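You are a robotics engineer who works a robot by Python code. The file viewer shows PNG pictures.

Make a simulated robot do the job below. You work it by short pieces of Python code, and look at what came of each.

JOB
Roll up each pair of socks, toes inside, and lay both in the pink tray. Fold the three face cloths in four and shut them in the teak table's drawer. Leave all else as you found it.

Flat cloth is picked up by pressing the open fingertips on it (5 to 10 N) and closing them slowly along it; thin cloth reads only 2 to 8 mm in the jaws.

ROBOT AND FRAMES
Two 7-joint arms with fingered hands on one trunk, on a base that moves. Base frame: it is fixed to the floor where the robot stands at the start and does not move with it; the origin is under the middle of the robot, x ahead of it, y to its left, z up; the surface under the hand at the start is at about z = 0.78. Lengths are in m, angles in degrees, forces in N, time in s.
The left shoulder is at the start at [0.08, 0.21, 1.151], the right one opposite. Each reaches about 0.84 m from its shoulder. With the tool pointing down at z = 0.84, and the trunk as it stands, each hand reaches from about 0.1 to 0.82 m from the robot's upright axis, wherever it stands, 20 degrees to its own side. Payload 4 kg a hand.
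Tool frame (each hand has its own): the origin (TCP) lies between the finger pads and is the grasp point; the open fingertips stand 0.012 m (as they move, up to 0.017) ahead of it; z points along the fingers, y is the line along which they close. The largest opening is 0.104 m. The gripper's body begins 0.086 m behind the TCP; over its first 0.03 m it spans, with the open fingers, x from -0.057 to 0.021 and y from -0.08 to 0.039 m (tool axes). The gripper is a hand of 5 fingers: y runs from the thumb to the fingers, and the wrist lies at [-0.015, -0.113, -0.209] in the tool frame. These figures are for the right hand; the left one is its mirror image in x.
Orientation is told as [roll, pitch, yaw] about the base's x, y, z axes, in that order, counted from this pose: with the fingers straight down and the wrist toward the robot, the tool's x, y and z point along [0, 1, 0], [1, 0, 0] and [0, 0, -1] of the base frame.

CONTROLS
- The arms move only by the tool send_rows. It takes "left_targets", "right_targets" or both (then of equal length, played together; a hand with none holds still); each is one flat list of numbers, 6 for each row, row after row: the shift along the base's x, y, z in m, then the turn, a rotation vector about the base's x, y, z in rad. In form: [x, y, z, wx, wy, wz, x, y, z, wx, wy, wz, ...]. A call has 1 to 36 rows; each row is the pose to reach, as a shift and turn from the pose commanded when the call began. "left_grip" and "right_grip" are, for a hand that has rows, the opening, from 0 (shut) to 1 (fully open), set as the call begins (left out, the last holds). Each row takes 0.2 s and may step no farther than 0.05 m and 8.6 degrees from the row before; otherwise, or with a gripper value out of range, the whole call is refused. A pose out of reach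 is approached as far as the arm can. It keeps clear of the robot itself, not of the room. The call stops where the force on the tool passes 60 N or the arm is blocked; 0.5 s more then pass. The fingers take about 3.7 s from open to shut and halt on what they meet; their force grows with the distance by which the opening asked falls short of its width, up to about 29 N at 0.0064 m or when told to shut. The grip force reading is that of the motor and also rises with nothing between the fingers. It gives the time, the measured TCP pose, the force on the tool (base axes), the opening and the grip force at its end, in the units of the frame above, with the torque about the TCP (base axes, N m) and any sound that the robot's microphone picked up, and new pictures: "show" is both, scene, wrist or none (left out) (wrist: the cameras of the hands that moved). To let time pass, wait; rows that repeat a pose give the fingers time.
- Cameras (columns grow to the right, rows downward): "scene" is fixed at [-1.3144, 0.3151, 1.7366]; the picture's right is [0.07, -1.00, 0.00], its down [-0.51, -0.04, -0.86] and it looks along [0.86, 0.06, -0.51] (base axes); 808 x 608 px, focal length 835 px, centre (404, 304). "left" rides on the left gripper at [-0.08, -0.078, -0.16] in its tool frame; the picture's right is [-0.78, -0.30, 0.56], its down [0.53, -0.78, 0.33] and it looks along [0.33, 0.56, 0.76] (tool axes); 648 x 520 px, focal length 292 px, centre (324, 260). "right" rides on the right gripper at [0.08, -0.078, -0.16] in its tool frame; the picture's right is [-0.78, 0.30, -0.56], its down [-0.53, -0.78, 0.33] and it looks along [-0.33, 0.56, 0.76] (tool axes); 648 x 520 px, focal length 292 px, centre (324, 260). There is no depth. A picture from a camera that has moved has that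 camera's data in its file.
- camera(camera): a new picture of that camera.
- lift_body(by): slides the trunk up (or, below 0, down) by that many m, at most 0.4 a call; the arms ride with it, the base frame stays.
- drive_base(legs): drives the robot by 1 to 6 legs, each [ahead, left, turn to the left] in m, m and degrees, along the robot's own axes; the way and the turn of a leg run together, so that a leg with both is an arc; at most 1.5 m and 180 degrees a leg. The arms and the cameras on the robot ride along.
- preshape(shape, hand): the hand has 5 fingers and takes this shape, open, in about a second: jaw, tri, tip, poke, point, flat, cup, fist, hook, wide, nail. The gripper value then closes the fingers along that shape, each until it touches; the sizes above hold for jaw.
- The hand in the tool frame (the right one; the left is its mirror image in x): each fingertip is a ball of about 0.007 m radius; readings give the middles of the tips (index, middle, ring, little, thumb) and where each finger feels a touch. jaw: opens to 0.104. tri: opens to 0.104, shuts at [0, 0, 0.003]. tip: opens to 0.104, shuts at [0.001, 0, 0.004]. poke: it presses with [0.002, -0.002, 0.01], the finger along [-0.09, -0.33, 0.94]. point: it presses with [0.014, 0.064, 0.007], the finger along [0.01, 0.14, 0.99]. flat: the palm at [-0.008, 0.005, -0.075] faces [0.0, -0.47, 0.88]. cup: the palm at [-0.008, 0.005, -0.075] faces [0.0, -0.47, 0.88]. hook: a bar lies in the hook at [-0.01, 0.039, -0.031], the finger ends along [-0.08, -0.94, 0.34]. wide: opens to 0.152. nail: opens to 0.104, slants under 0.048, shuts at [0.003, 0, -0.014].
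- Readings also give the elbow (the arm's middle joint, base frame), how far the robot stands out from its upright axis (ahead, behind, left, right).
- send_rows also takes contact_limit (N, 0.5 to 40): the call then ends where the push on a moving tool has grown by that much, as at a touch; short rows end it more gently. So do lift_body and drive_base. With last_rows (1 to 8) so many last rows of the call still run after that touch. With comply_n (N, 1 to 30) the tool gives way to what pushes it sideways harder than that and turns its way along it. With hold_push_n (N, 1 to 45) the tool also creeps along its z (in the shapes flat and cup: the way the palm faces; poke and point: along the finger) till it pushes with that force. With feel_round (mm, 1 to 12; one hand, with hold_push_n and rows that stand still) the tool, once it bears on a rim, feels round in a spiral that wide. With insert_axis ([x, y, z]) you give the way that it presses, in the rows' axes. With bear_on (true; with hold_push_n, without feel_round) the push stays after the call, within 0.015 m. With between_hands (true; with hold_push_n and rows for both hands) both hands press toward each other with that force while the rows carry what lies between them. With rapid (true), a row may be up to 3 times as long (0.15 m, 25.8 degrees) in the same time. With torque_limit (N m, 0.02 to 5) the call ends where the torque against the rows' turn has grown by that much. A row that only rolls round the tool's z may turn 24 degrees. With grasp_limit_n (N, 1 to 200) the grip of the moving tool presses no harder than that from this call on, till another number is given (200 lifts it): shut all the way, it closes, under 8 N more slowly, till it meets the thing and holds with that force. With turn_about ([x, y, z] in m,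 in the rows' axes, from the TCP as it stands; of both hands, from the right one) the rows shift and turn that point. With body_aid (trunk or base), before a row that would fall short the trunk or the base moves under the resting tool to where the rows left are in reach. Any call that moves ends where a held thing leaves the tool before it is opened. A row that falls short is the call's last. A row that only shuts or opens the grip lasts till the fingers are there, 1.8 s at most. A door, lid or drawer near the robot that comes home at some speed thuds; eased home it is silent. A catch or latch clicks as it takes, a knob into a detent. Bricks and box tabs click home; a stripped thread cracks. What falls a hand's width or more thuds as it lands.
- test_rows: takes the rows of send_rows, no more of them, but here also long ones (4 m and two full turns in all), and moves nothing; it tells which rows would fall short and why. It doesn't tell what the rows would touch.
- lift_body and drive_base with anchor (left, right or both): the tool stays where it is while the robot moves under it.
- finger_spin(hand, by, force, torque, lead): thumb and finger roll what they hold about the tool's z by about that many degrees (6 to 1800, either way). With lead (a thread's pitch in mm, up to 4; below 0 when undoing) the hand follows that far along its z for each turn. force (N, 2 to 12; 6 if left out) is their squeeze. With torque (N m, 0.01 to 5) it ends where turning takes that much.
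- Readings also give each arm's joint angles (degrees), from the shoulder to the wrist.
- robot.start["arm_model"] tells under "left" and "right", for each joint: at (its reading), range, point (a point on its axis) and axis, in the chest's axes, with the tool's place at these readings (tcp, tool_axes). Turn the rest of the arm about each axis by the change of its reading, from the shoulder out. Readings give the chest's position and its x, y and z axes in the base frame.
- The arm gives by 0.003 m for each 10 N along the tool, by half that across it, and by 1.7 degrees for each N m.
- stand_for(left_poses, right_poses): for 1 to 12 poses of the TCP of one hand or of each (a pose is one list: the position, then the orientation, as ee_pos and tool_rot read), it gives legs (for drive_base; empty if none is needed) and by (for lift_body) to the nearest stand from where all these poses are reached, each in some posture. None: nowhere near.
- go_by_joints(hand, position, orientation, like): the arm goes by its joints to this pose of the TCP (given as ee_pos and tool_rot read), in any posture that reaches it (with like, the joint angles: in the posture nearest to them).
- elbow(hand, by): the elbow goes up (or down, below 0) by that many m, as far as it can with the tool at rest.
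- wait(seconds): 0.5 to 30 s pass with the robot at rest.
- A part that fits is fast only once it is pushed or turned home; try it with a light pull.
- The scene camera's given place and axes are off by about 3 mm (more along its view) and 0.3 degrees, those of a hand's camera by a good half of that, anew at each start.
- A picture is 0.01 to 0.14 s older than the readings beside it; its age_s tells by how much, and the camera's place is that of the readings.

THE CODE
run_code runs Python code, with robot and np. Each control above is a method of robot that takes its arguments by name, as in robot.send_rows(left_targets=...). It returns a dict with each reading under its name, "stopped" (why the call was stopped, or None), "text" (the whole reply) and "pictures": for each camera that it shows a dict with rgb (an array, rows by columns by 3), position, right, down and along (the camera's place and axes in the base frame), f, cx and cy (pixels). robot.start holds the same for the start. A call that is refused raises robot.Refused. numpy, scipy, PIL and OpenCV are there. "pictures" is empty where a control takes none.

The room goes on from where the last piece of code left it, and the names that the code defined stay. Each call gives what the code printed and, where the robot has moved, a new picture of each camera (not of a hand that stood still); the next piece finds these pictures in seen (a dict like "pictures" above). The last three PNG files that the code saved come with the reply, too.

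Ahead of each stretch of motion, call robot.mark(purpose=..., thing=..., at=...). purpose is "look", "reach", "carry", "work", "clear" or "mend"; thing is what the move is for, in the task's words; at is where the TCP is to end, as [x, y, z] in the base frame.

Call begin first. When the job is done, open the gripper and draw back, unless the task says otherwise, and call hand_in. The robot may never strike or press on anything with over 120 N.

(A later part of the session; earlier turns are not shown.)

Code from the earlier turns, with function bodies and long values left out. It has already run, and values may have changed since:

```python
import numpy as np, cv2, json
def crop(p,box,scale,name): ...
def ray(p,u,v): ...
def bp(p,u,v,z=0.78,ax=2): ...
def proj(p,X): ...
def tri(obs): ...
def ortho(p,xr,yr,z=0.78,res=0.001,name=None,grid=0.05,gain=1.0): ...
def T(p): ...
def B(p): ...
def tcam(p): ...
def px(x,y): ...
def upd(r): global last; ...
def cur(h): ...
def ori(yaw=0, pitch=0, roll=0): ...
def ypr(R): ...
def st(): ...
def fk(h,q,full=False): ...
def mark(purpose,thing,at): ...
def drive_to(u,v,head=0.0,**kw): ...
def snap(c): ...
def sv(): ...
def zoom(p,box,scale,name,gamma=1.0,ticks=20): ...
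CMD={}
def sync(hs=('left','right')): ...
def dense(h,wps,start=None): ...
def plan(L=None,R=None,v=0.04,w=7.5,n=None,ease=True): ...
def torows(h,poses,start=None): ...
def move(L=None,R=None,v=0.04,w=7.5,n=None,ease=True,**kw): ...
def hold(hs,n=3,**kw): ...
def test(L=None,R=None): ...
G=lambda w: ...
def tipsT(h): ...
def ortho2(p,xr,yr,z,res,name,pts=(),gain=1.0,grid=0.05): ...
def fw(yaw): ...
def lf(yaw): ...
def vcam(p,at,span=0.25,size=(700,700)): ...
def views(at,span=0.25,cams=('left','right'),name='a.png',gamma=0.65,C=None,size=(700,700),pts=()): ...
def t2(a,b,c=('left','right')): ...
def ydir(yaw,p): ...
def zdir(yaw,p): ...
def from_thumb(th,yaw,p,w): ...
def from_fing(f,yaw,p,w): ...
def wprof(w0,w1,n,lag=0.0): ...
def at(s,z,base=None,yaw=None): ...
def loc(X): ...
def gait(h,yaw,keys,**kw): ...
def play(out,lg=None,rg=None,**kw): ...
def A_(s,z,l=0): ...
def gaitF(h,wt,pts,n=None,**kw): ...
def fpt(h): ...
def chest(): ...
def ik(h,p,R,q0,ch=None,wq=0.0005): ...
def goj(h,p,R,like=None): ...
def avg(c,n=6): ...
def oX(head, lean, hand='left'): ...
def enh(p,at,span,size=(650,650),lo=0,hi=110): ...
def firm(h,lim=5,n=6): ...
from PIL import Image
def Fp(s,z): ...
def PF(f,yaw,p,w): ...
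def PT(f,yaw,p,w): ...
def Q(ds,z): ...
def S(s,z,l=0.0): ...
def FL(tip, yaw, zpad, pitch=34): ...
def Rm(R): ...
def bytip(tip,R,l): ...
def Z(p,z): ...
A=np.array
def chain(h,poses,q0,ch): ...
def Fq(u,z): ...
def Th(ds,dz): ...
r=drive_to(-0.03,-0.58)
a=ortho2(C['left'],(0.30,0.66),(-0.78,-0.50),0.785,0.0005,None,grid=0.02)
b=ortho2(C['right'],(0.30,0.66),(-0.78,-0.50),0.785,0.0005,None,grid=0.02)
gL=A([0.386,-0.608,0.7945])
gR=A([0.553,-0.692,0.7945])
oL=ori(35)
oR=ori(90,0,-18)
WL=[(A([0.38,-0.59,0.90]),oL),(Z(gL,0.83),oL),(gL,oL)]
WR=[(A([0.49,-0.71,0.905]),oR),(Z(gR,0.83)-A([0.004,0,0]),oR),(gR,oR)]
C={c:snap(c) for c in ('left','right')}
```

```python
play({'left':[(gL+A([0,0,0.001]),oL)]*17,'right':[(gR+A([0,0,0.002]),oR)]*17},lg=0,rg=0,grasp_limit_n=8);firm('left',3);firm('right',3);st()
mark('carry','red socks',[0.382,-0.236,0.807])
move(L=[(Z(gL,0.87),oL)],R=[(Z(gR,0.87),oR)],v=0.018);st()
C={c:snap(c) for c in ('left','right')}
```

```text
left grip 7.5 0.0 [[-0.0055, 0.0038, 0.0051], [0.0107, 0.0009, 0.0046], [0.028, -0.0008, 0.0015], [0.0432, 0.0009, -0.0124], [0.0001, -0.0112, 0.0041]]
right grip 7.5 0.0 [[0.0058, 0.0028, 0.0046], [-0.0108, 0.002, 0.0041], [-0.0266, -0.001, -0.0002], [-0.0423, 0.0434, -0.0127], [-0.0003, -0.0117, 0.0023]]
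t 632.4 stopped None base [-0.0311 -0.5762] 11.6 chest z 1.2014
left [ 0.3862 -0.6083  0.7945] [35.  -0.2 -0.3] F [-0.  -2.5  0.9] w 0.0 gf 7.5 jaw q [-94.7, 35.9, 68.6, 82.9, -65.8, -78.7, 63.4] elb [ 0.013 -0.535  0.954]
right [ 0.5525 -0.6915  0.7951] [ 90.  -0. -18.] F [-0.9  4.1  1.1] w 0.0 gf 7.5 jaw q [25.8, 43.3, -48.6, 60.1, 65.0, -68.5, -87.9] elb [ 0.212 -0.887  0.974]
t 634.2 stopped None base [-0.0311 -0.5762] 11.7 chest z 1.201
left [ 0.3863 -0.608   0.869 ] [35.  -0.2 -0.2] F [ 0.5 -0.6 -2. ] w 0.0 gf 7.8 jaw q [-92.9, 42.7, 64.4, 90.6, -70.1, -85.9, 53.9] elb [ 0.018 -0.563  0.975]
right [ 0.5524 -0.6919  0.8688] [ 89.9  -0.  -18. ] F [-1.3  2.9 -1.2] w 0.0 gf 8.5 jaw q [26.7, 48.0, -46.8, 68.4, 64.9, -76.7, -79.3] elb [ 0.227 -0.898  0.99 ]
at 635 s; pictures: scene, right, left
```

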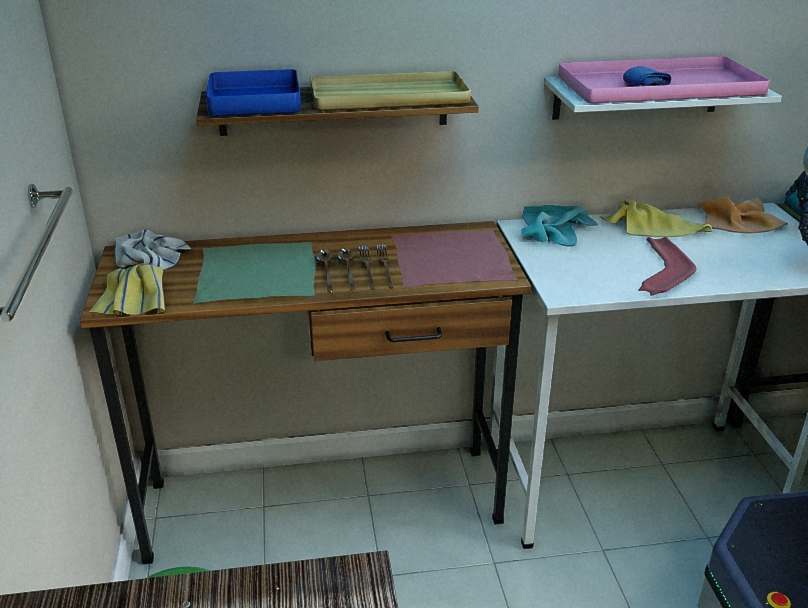

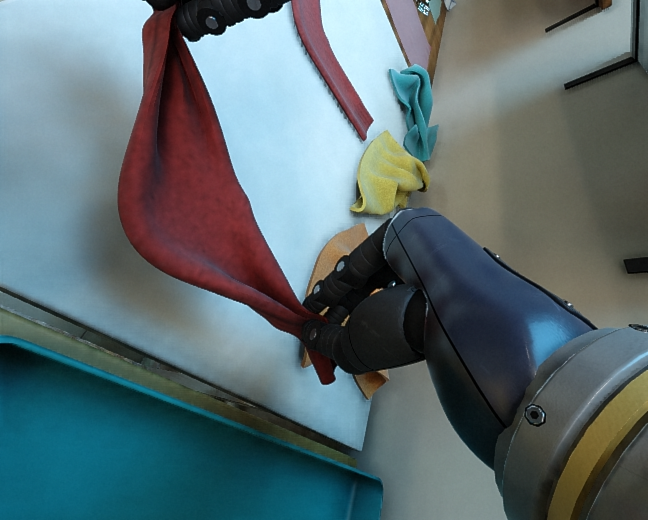

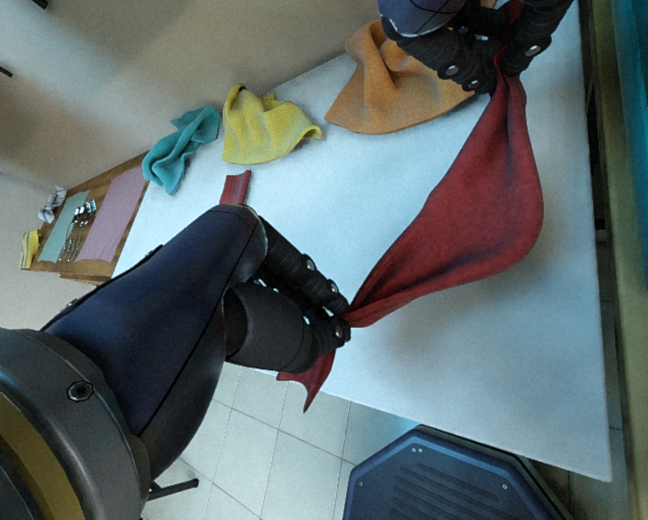

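```python
r=drive_to(-0.03,-0.36);sync();st()
C={c:avg(c,3) for c in ('left','right')}
a=ortho2(C['left'],(0.30,0.66),(-0.41,-0.13),0.785,0.0005,None,grid=0.02);b=ortho2(C['right'],(0.30,0.66),(-0.41,-0.13),0.785,0.0005,None,grid=0.02)
Image.fromarray(np.hstack([a,b])).save('a.png')
```

```text
t 636.9 stopped None base [-0.0352 -0.3598] 12.3 chest z 1.201
left [ 0.3867 -0.3881  0.8687] [35.6 -0.  -0.1] F [ 0.9 -1.8  0.5] w 0.0 gf 8.3 jaw q [-93.0, 42.6, 64.3, 90.4, -70.3, -85.9, 54.1] elb [ 0.017 -0.347  0.974]
right [ 0.5539 -0.4696  0.8688] [ 90.7  -0.  -18. ] F [-0.7  0.9 -0.1] w 0.0 gf 7.9 jaw q [26.7, 48.0, -46.8, 68.4, 64.9, -76.7, -79.3] elb [ 0.23  -0.679  0.99 ]
at 637 s; pictures: scene, right, left, a.png
```

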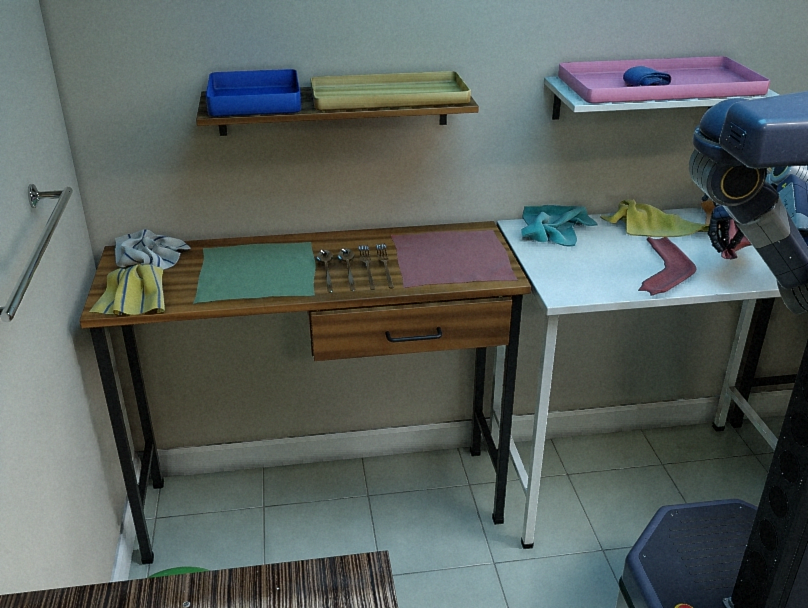

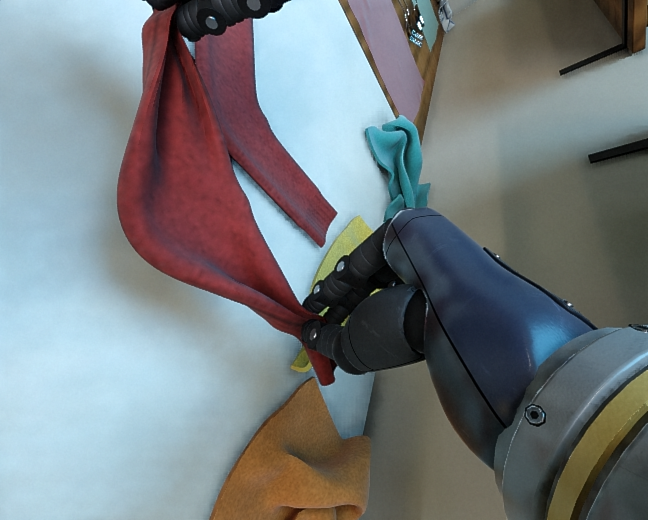

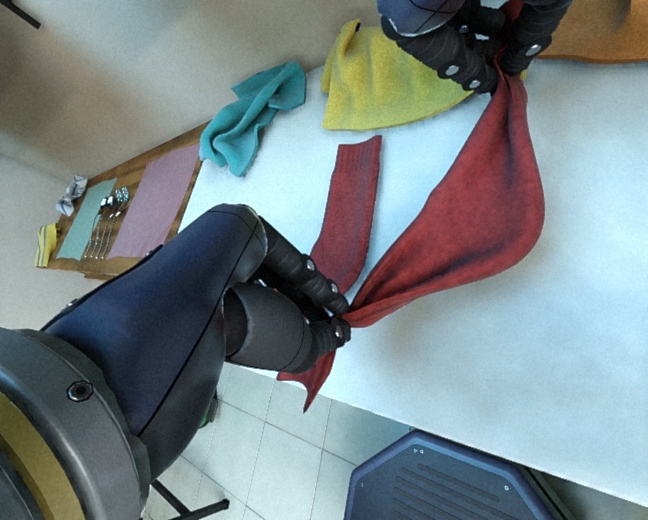

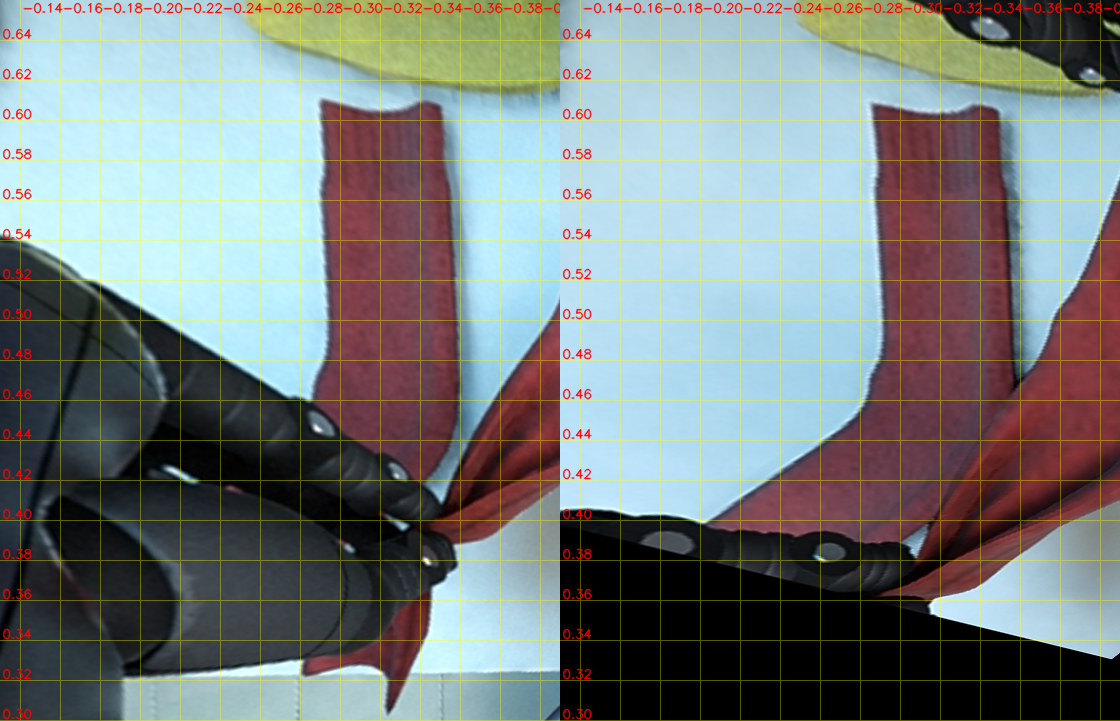

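```python
tL=A([0.383,-0.236,0.807]);tR=A([0.550,-0.320,0.807])
d=A([0,-0.012,0])
WL=[(Z(tL,0.866)+4*d,oL),(Z(tL,0.838)+d,oL),(tL,oL)];WR=[(Z(tR,0.866)+4*d,oR),(Z(tR,0.838)+d,oR),(tR,oR)]
test(L=WL,R=WR)
move(L=WL,R=WR,v=0.018);st()
C=views([0.45,-0.29,0.79],span=0.36,cams=('left','right'),name='a.png')
```

```text
every row is in reach
left fingertips at the last pose, as now bent (base frame): [[0.432, -0.15, 0.802], [0.417, -0.14, 0.802], [0.404, -0.13, 0.806], [0.394, -0.119, 0.819], [0.417, -0.157, 0.803]]
right fingertips at the last pose, as now bent (base frame): [[0.6, -0.193, 0.801], [0.617, -0.19, 0.807], [0.631, -0.189, 0.815], [0.633, -0.145, 0.833], [0.61, -0.206, 0.804]]
t 640.6 stopped None base [-0.0351 -0.3599] 12.3 chest z 1.2005
left [ 0.3828 -0.2364  0.8071] [35.1 -0.  -0.2] F [-0.1 -1.7 -0.9] w 0.0 gf 7.4 jaw q [-105.8, 18.9, 88.7, 106.4, -46.0, -79.5, 45.4] elb [-0.    -0.239  0.917]
right [ 0.5498 -0.32    0.8067] [ 90.1  -0.1 -17.8] F [-1.1  2.4  0.5] w 0.0 gf 8.2 jaw q [5.5, 46.8, -48.2, 56.8, 58.3, -59.4, -69.7] elb [ 0.254 -0.606  0.986]
at 641 s; pictures: scene, right, left, a.png
```

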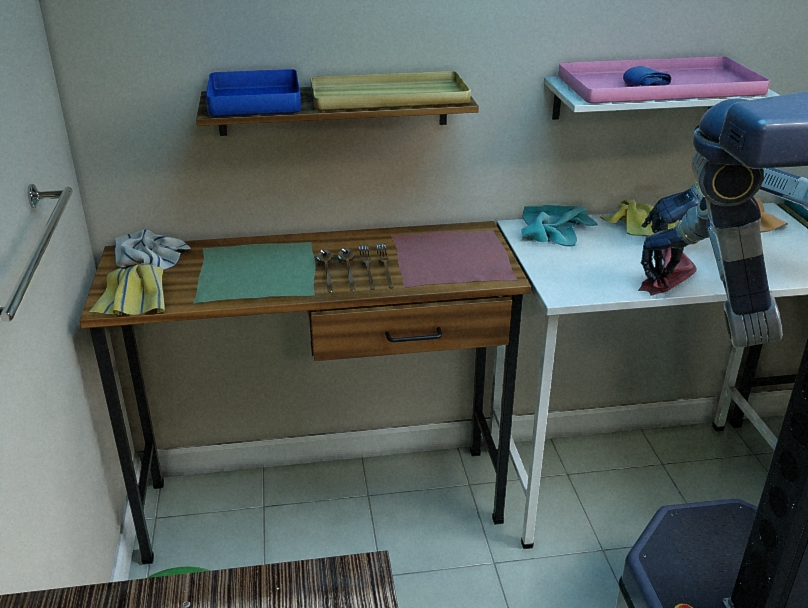

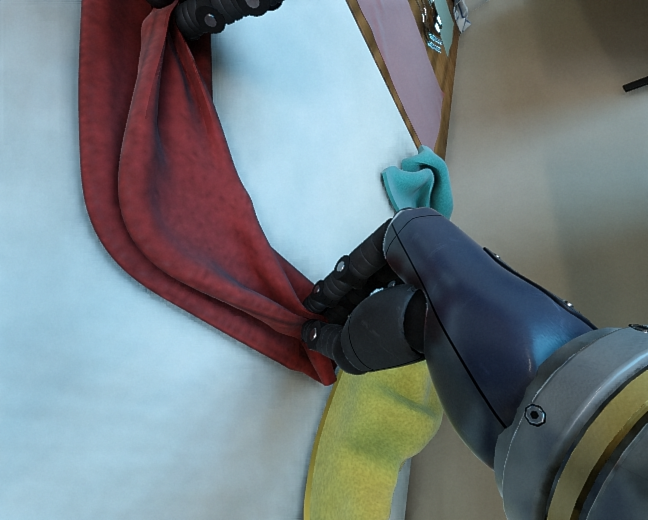

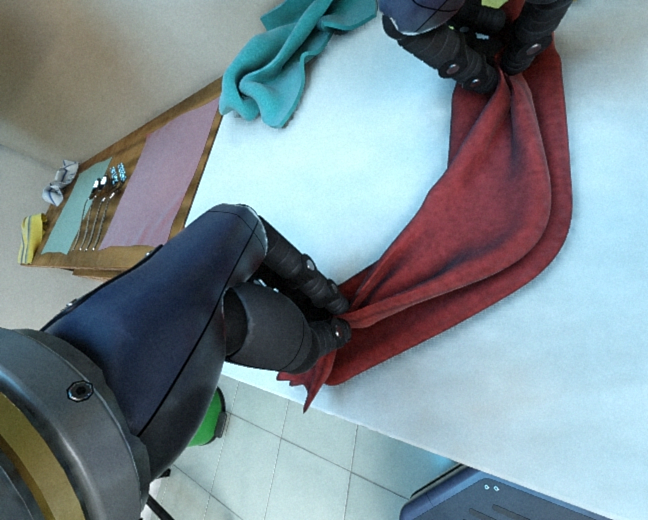

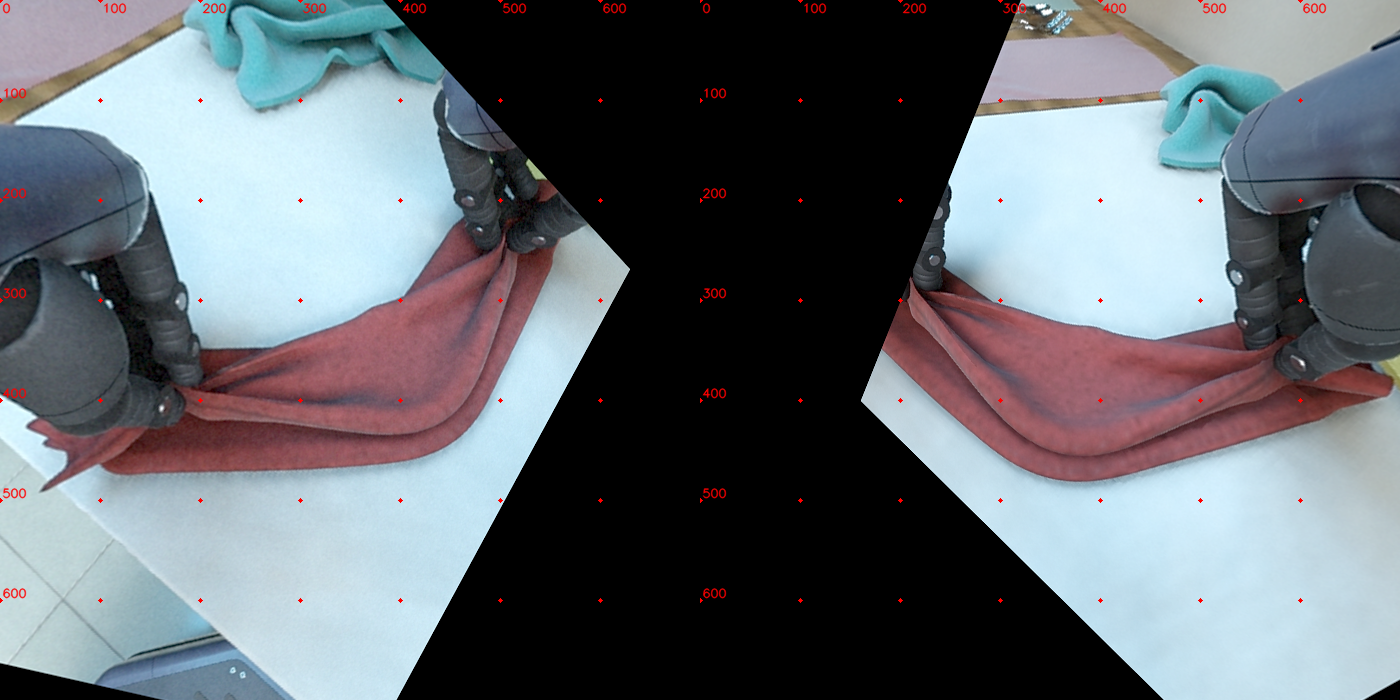

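```python
mark('clear','red socks',Z(tL,0.83))
zs=np.interp(np.arange(14),[0,7,13],[0.806,0.807,0.822])
play({'left':[(Z(tL,z),oL) for z in zs],'right':[(Z(tR,z),oR) for z in zs]},lg=G(0.075),rg=G(0.075),grasp_limit_n=200);st()
C=views([0.45,-0.29,0.79],span=0.36,cams=('left','right'),name='a.png')
a=ortho2(C['left'],(0.30,0.66),(-0.41,-0.13),0.788,0.0005,None,grid=0.02);b=ortho2(C['right'],(0.30,0.66),(-0.41,-0.13),0.788,0.0005,None,grid=0.02)
Image.fromarray(np.hstack([a,b])).save('b.png')
```

```text
t 643.7 stopped None base [-0.0351 -0.36  ] 12.3 chest z 1.2007
left [ 0.3828 -0.2364  0.822 ] [35.1 -0.1 -0.1] F [ 1.  -1.5 -1.5] w 0.0752 gf 0.1 jaw q [-102.7, 20.5, 85.8, 108.2, -47.0, -81.3, 42.8] elb [ 0.003 -0.247  0.919]
right [ 0.5503 -0.3198  0.8221] [ 90.1  -0.1 -17.9] F [ 0.3  2.9 -1.7] w 0.0731 gf 0.0 jaw q [6.5, 48.2, -49.6, 58.6, 58.9, -60.7, -67.6] elb [ 0.258 -0.61   0.991]
at 644 s; pictures: scene, right, left, a.png, b.png
```

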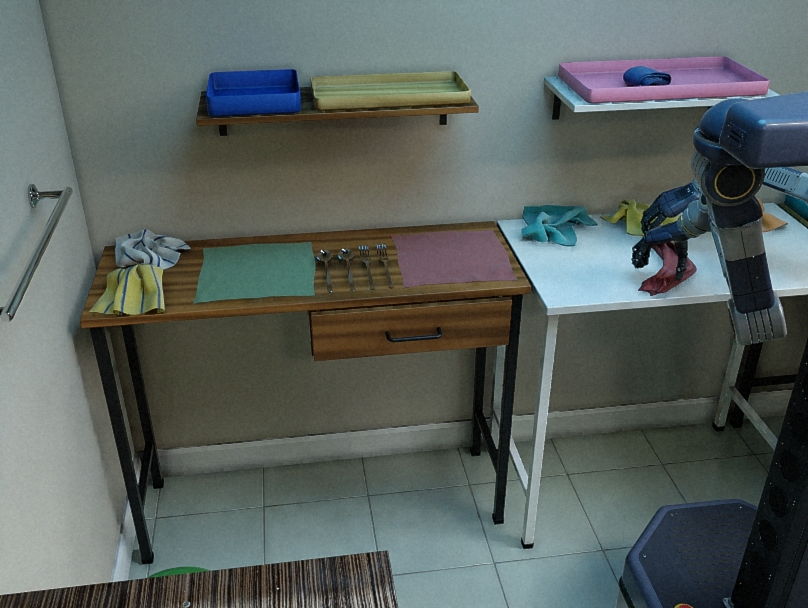

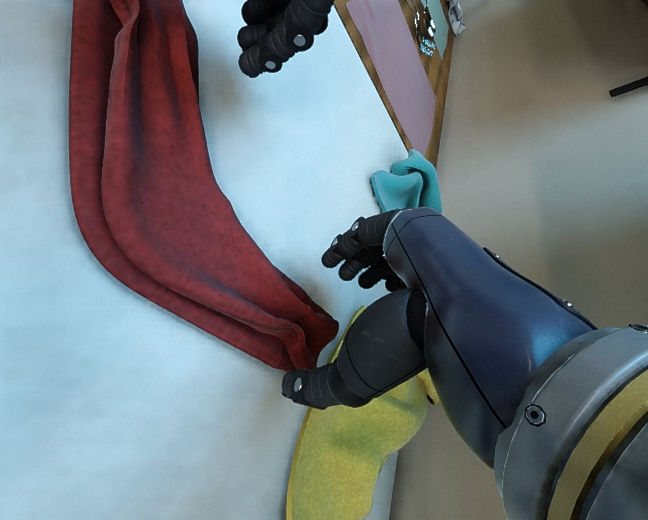

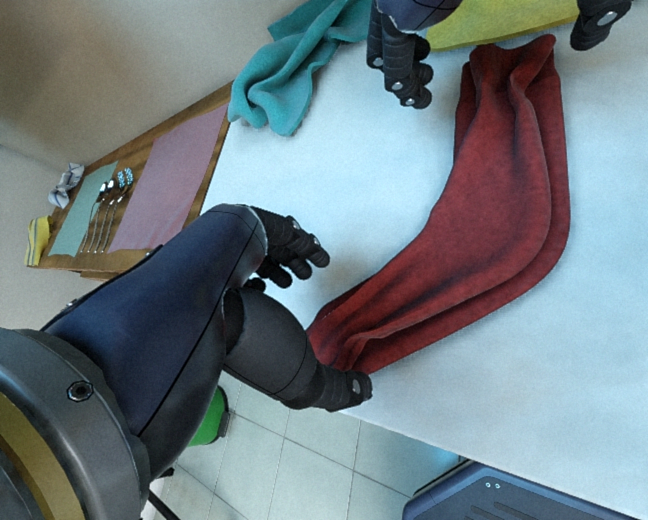

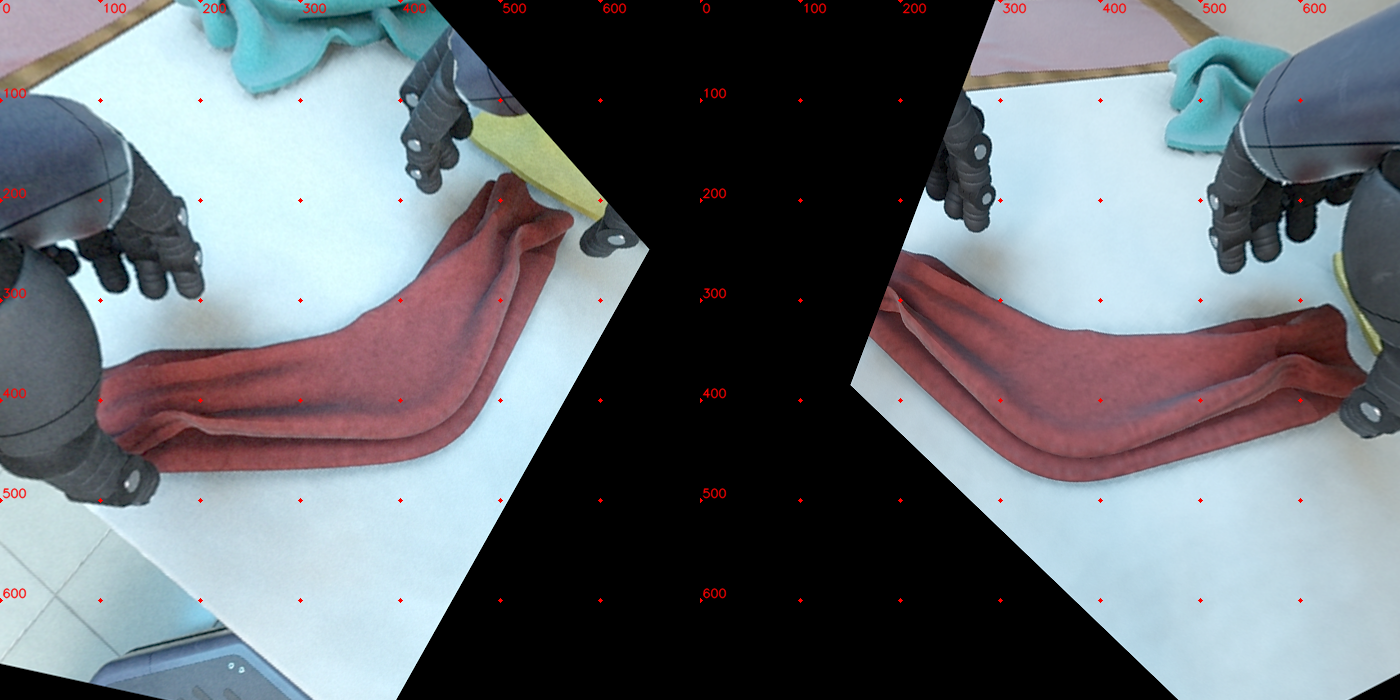

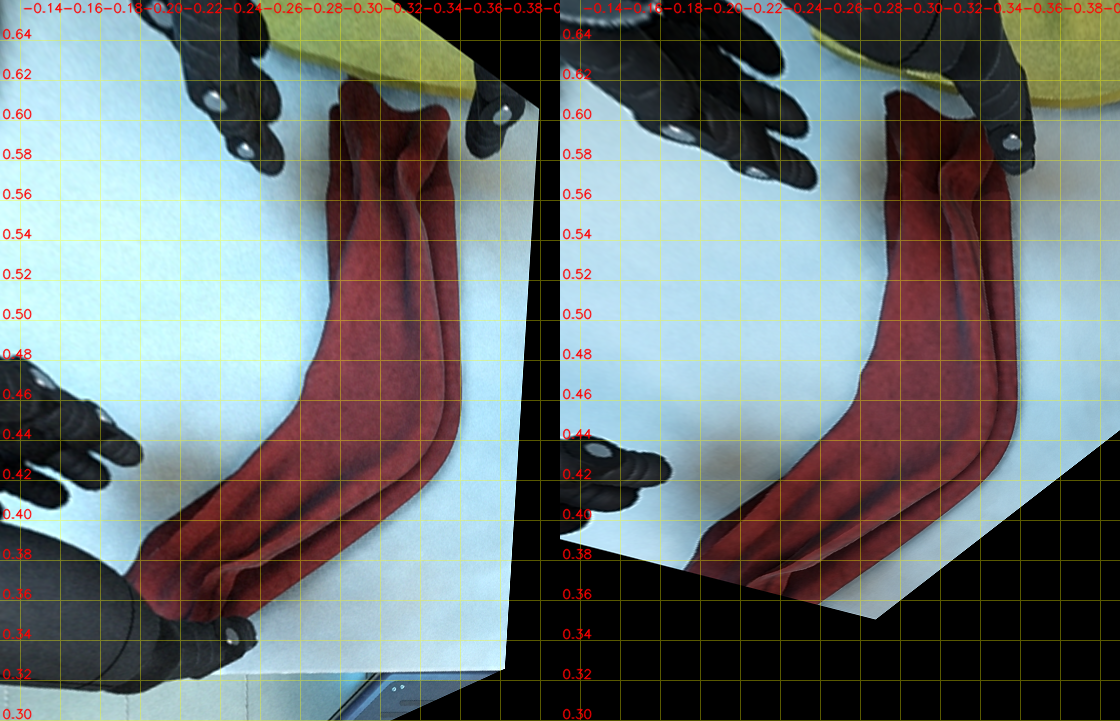

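```python
oR2=ori(90,3,-18)
cL=A([0.381,-0.235,0.7957]);cR=A([0.556,-0.324,0.7962])
sL=cL+0.008*fw(35);sR=cR+A([0,0.007,0])
mark('work','red socks',cL)
n=12
PL=plan(L=[(Z(sL,0.816),oL)],R=[(Z(sR,0.816),oR2)],n=n)
play(PL,lg=G(0.013),rg=G(0.013))
move(L=[(sL,oL)],R=[(sR,oR2)],v=0.007);st()
C=views([0.45,-0.29,0.79],span=0.36,cams=('left','right'),name='a.png')
```

```text
t 648.0 stopped None base [-0.0351 -0.36  ] 12.3 chest z 1.2007
left [ 0.3874 -0.2303  0.7959] [35.2 -0.  -0.1] F [ 0.7 -0.2  0.2] w 0.0126 gf 0.1 jaw q [-105.8, 17.5, 89.8, 104.7, -44.5, -77.8, 46.1] elb [ 0.002 -0.233  0.915]
right [ 0.5556 -0.3173  0.7968] [ 90.1   2.9 -17.8] F [0.1 3.9 2.6] w 0.0126 gf 0.1 jaw q [5.3, 46.4, -47.4, 53.3, 62.7, -56.4, -74.4] elb [ 0.252 -0.605  0.984]
at 648 s; pictures: scene, right, left, a.png
```

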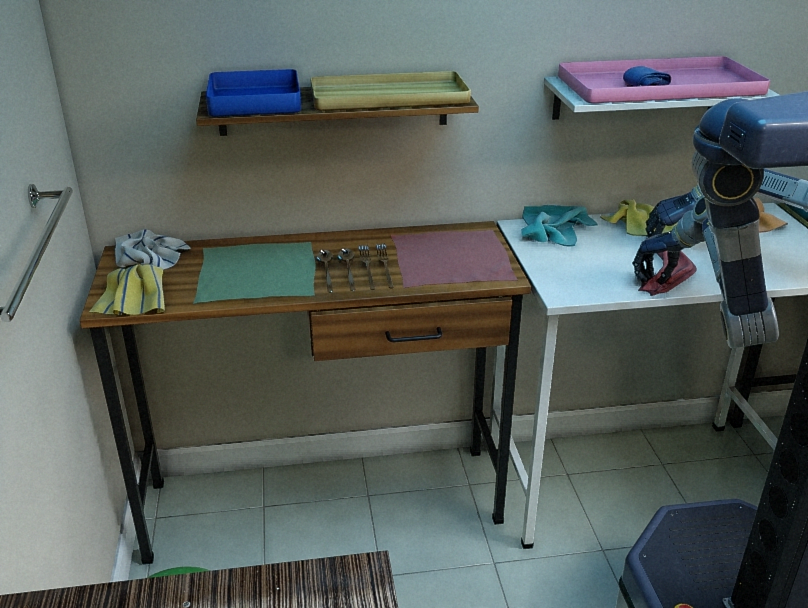

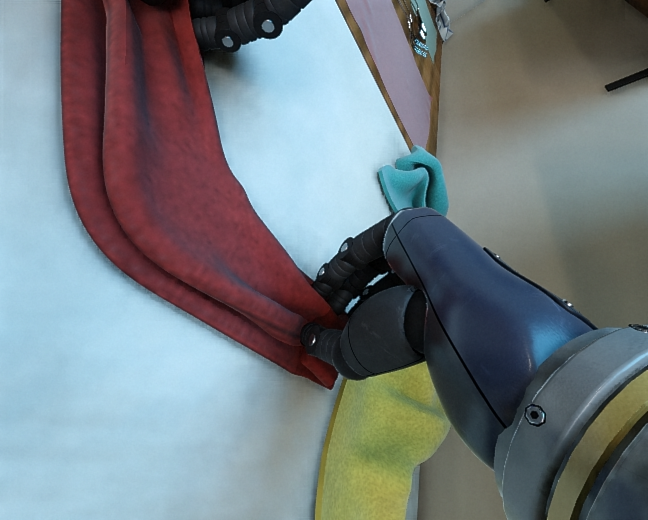

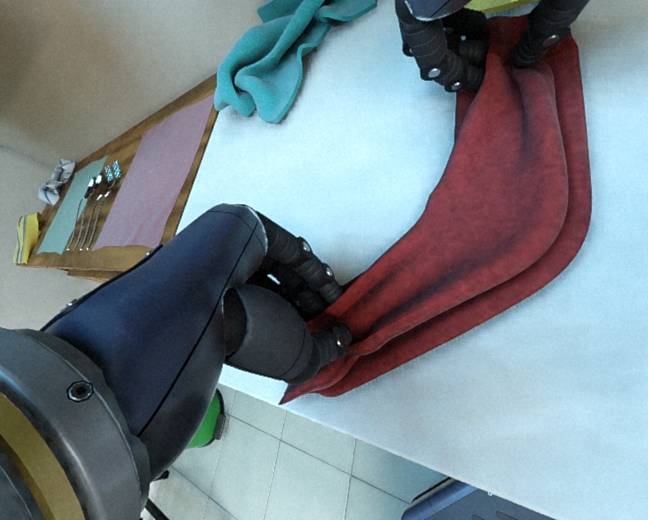

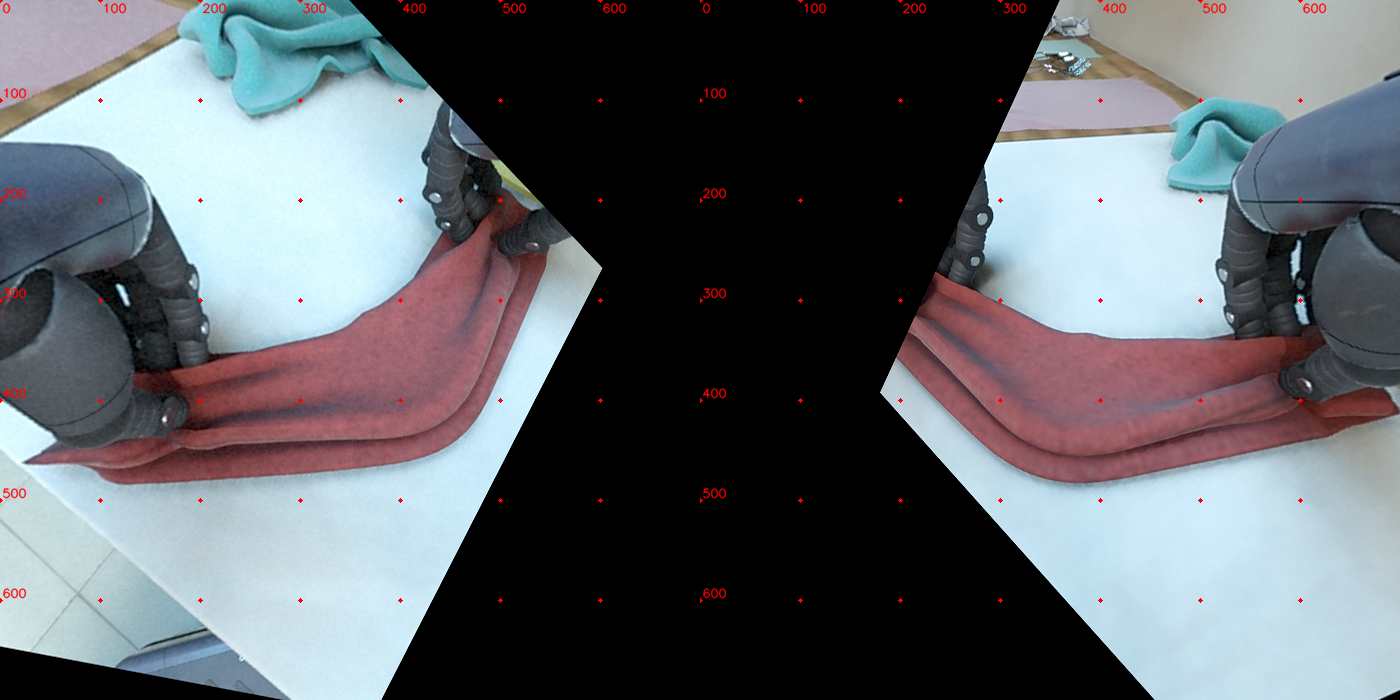

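```python
eL=cL-0.002*fw(35);eR=cR+A([0,-0.002,0])
n=6
PLn={'left':[(sL+(eL-sL)*min(1,(i+1)/5),oL) for i in range(n)],'right':[(sR+(eR-sR)*min(1,(i+1)/5),oR2) for i in range(n)]}
play(PLn,lg=G(0.038),rg=G(0.038));st()
C=views([0.45,-0.29,0.79],span=0.36,cams=('left','right'),name='a.png')
```

```text
t 649.3 stopped None base [-0.0351 -0.36  ] 12.3 chest z 1.2016
left [ 0.3794 -0.2365  0.7957] [35.1 -0.1 -0.1] F [ 0.  -0.9 -0.8] w 0.0389 gf 0.0 jaw q [-107.0, 30.8, 99.7, 105.3, -52.7, -68.2, 38.6] elb [-0.019 -0.295  0.946]
right [ 0.5562 -0.3267  0.7966] [ 90.1   3.  -17.8] F [0.6 5.5 1.2] w 0.0378 gf 0.0 jaw q [6.6, 46.0, -47.3, 53.8, 63.0, -57.1, -75.4] elb [ 0.25  -0.609  0.984]
at 649 s; pictures: scene, right, left, a.png
```

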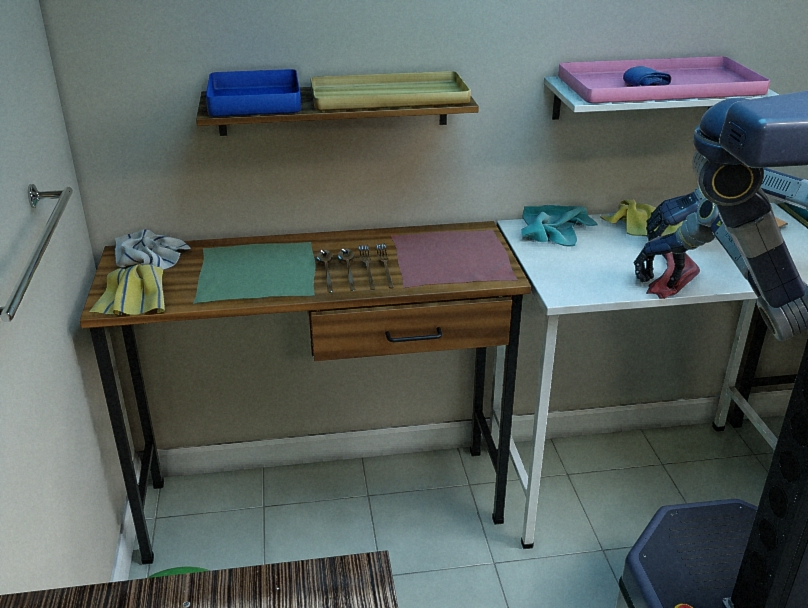

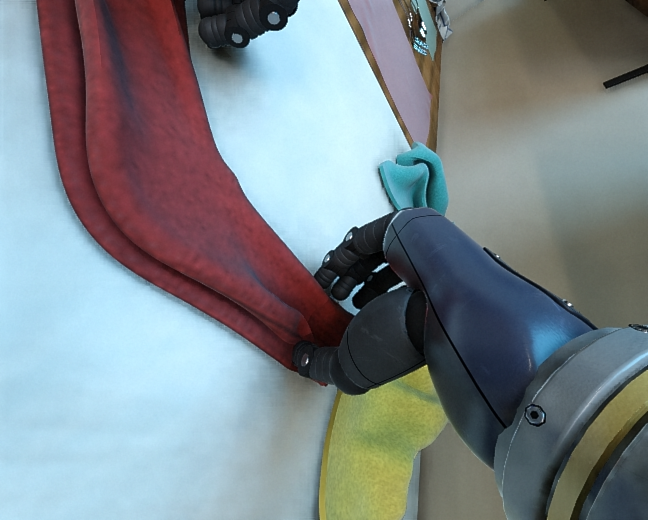

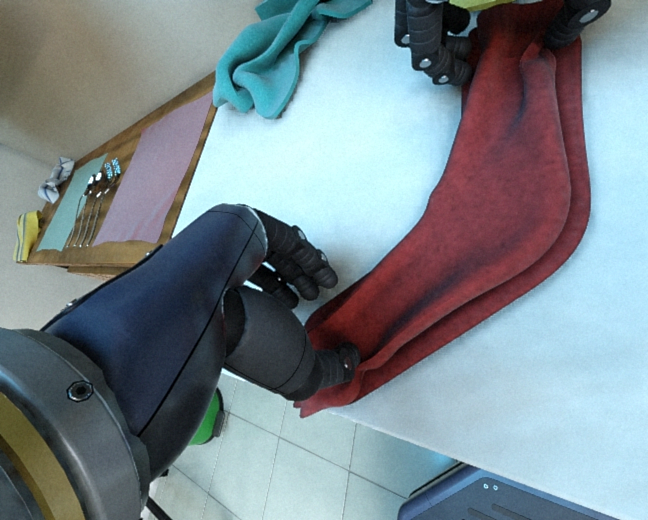

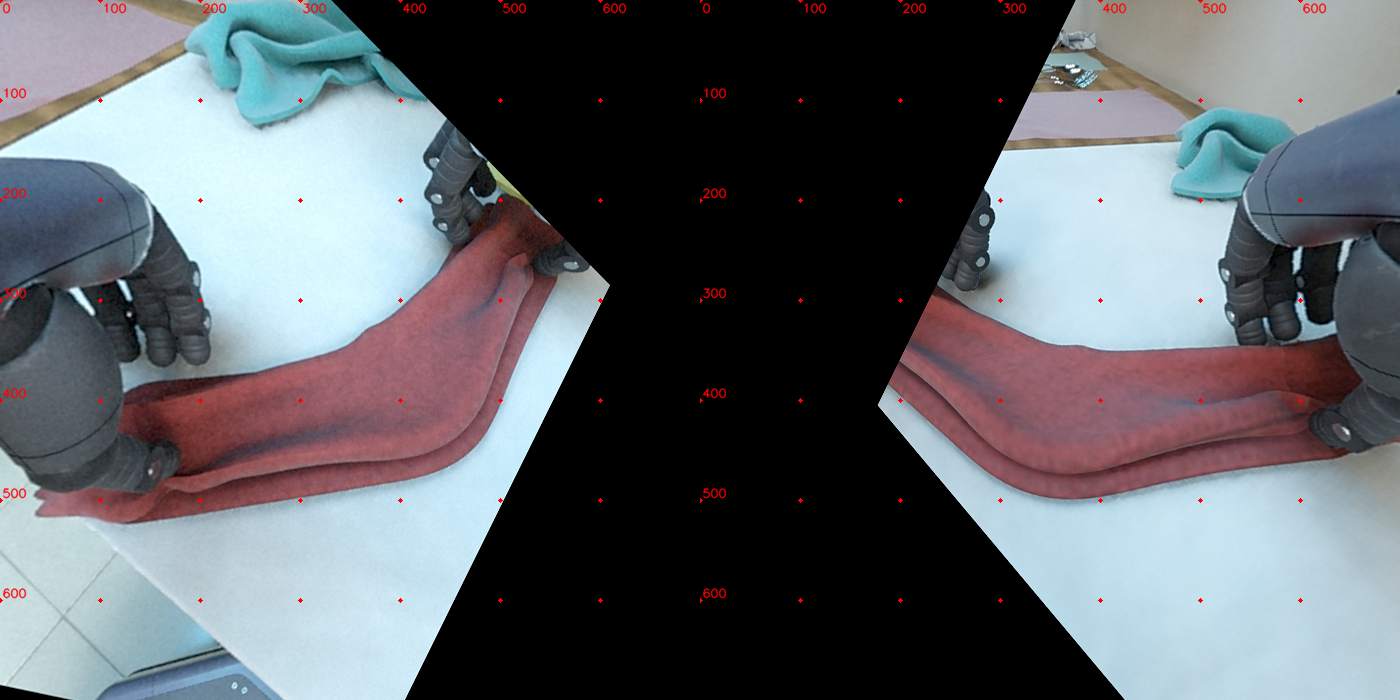

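```python
thL=tipsT('left')[4];print(thL)
pL,_=CMD['left'];pR,_=CMD['right']
rel=pR-thL
WL=[];WR=[]
for k in (1/3,2/3,1):
    dl=k*A([-0.012,0.004,0]);a=np.radians(26*k);Rz=A([[np.cos(a),-np.sin(a),0],[np.sin(a),np.cos(a),0],[0,0,1]])
    WL.append((Z(pL+dl,0.7952),oL));WR.append((Z(thL+dl+Rz@rel,0.7958),ori(90+20*k,3,-18)))
test(L=WL,R=WR)
mark('work','red socks',WR[-1][0])
move(L=WL,R=WR,v=0.012);st()
C=views([0.42,-0.25,0.79],span=0.40,cams=('left','right'),name='a.png')
a=ortho2(C['left'],(0.26,0.66),(-0.38,-0.10),0.786,0.0005,None,grid=0.02);b=ortho2(C['right'],(0.26,0.66),(-0.38,-0.10),0.786,0.0005,None,grid=0.02)
Image.fromarray(np.hstack([a,b])).save('b.png')
```

```text
[ 0.357  -0.2521  0.7927]
every row is in reach
left fingertips at the last pose, as now bent (base frame): [[0.431, -0.133, 0.791], [0.418, -0.122, 0.791], [0.406, -0.111, 0.795], [0.396, -0.098, 0.807], [0.39, -0.168, 0.792]]
right fingertips at the last pose, as now bent (base frame): [[0.574, -0.083, 0.792], [0.588, -0.074, 0.797], [0.601, -0.066, 0.806], [0.609, -0.06, 0.822], [0.607, -0.125, 0.791]]
t 651.8 stopped None base [-0.0351 -0.3599] 12.3 chest z 1.2007
left [ 0.3671 -0.2322  0.795 ] [35.2 -0.1 -0.2] F [ 1.2 -1.6 -0.7] w 0.0384 gf 0.0 jaw q [-106.2, 42.6, 108.5, 107.6, -57.8, -58.1, 31.0] elb [-0.031 -0.345  0.984]
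right [ 0.5566 -0.2269  0.7962] [109.7   3.2 -17.9] F [-0.2  2.9  0.3] w 0.0376 gf 0.1 jaw q [-15.3, 61.3, -40.8, 20.7, 79.0, -60.3, -102.6] elb [ 0.296 -0.516  1.043]
at 652 s; pictures: scene, right, left, a.png, b.png
```

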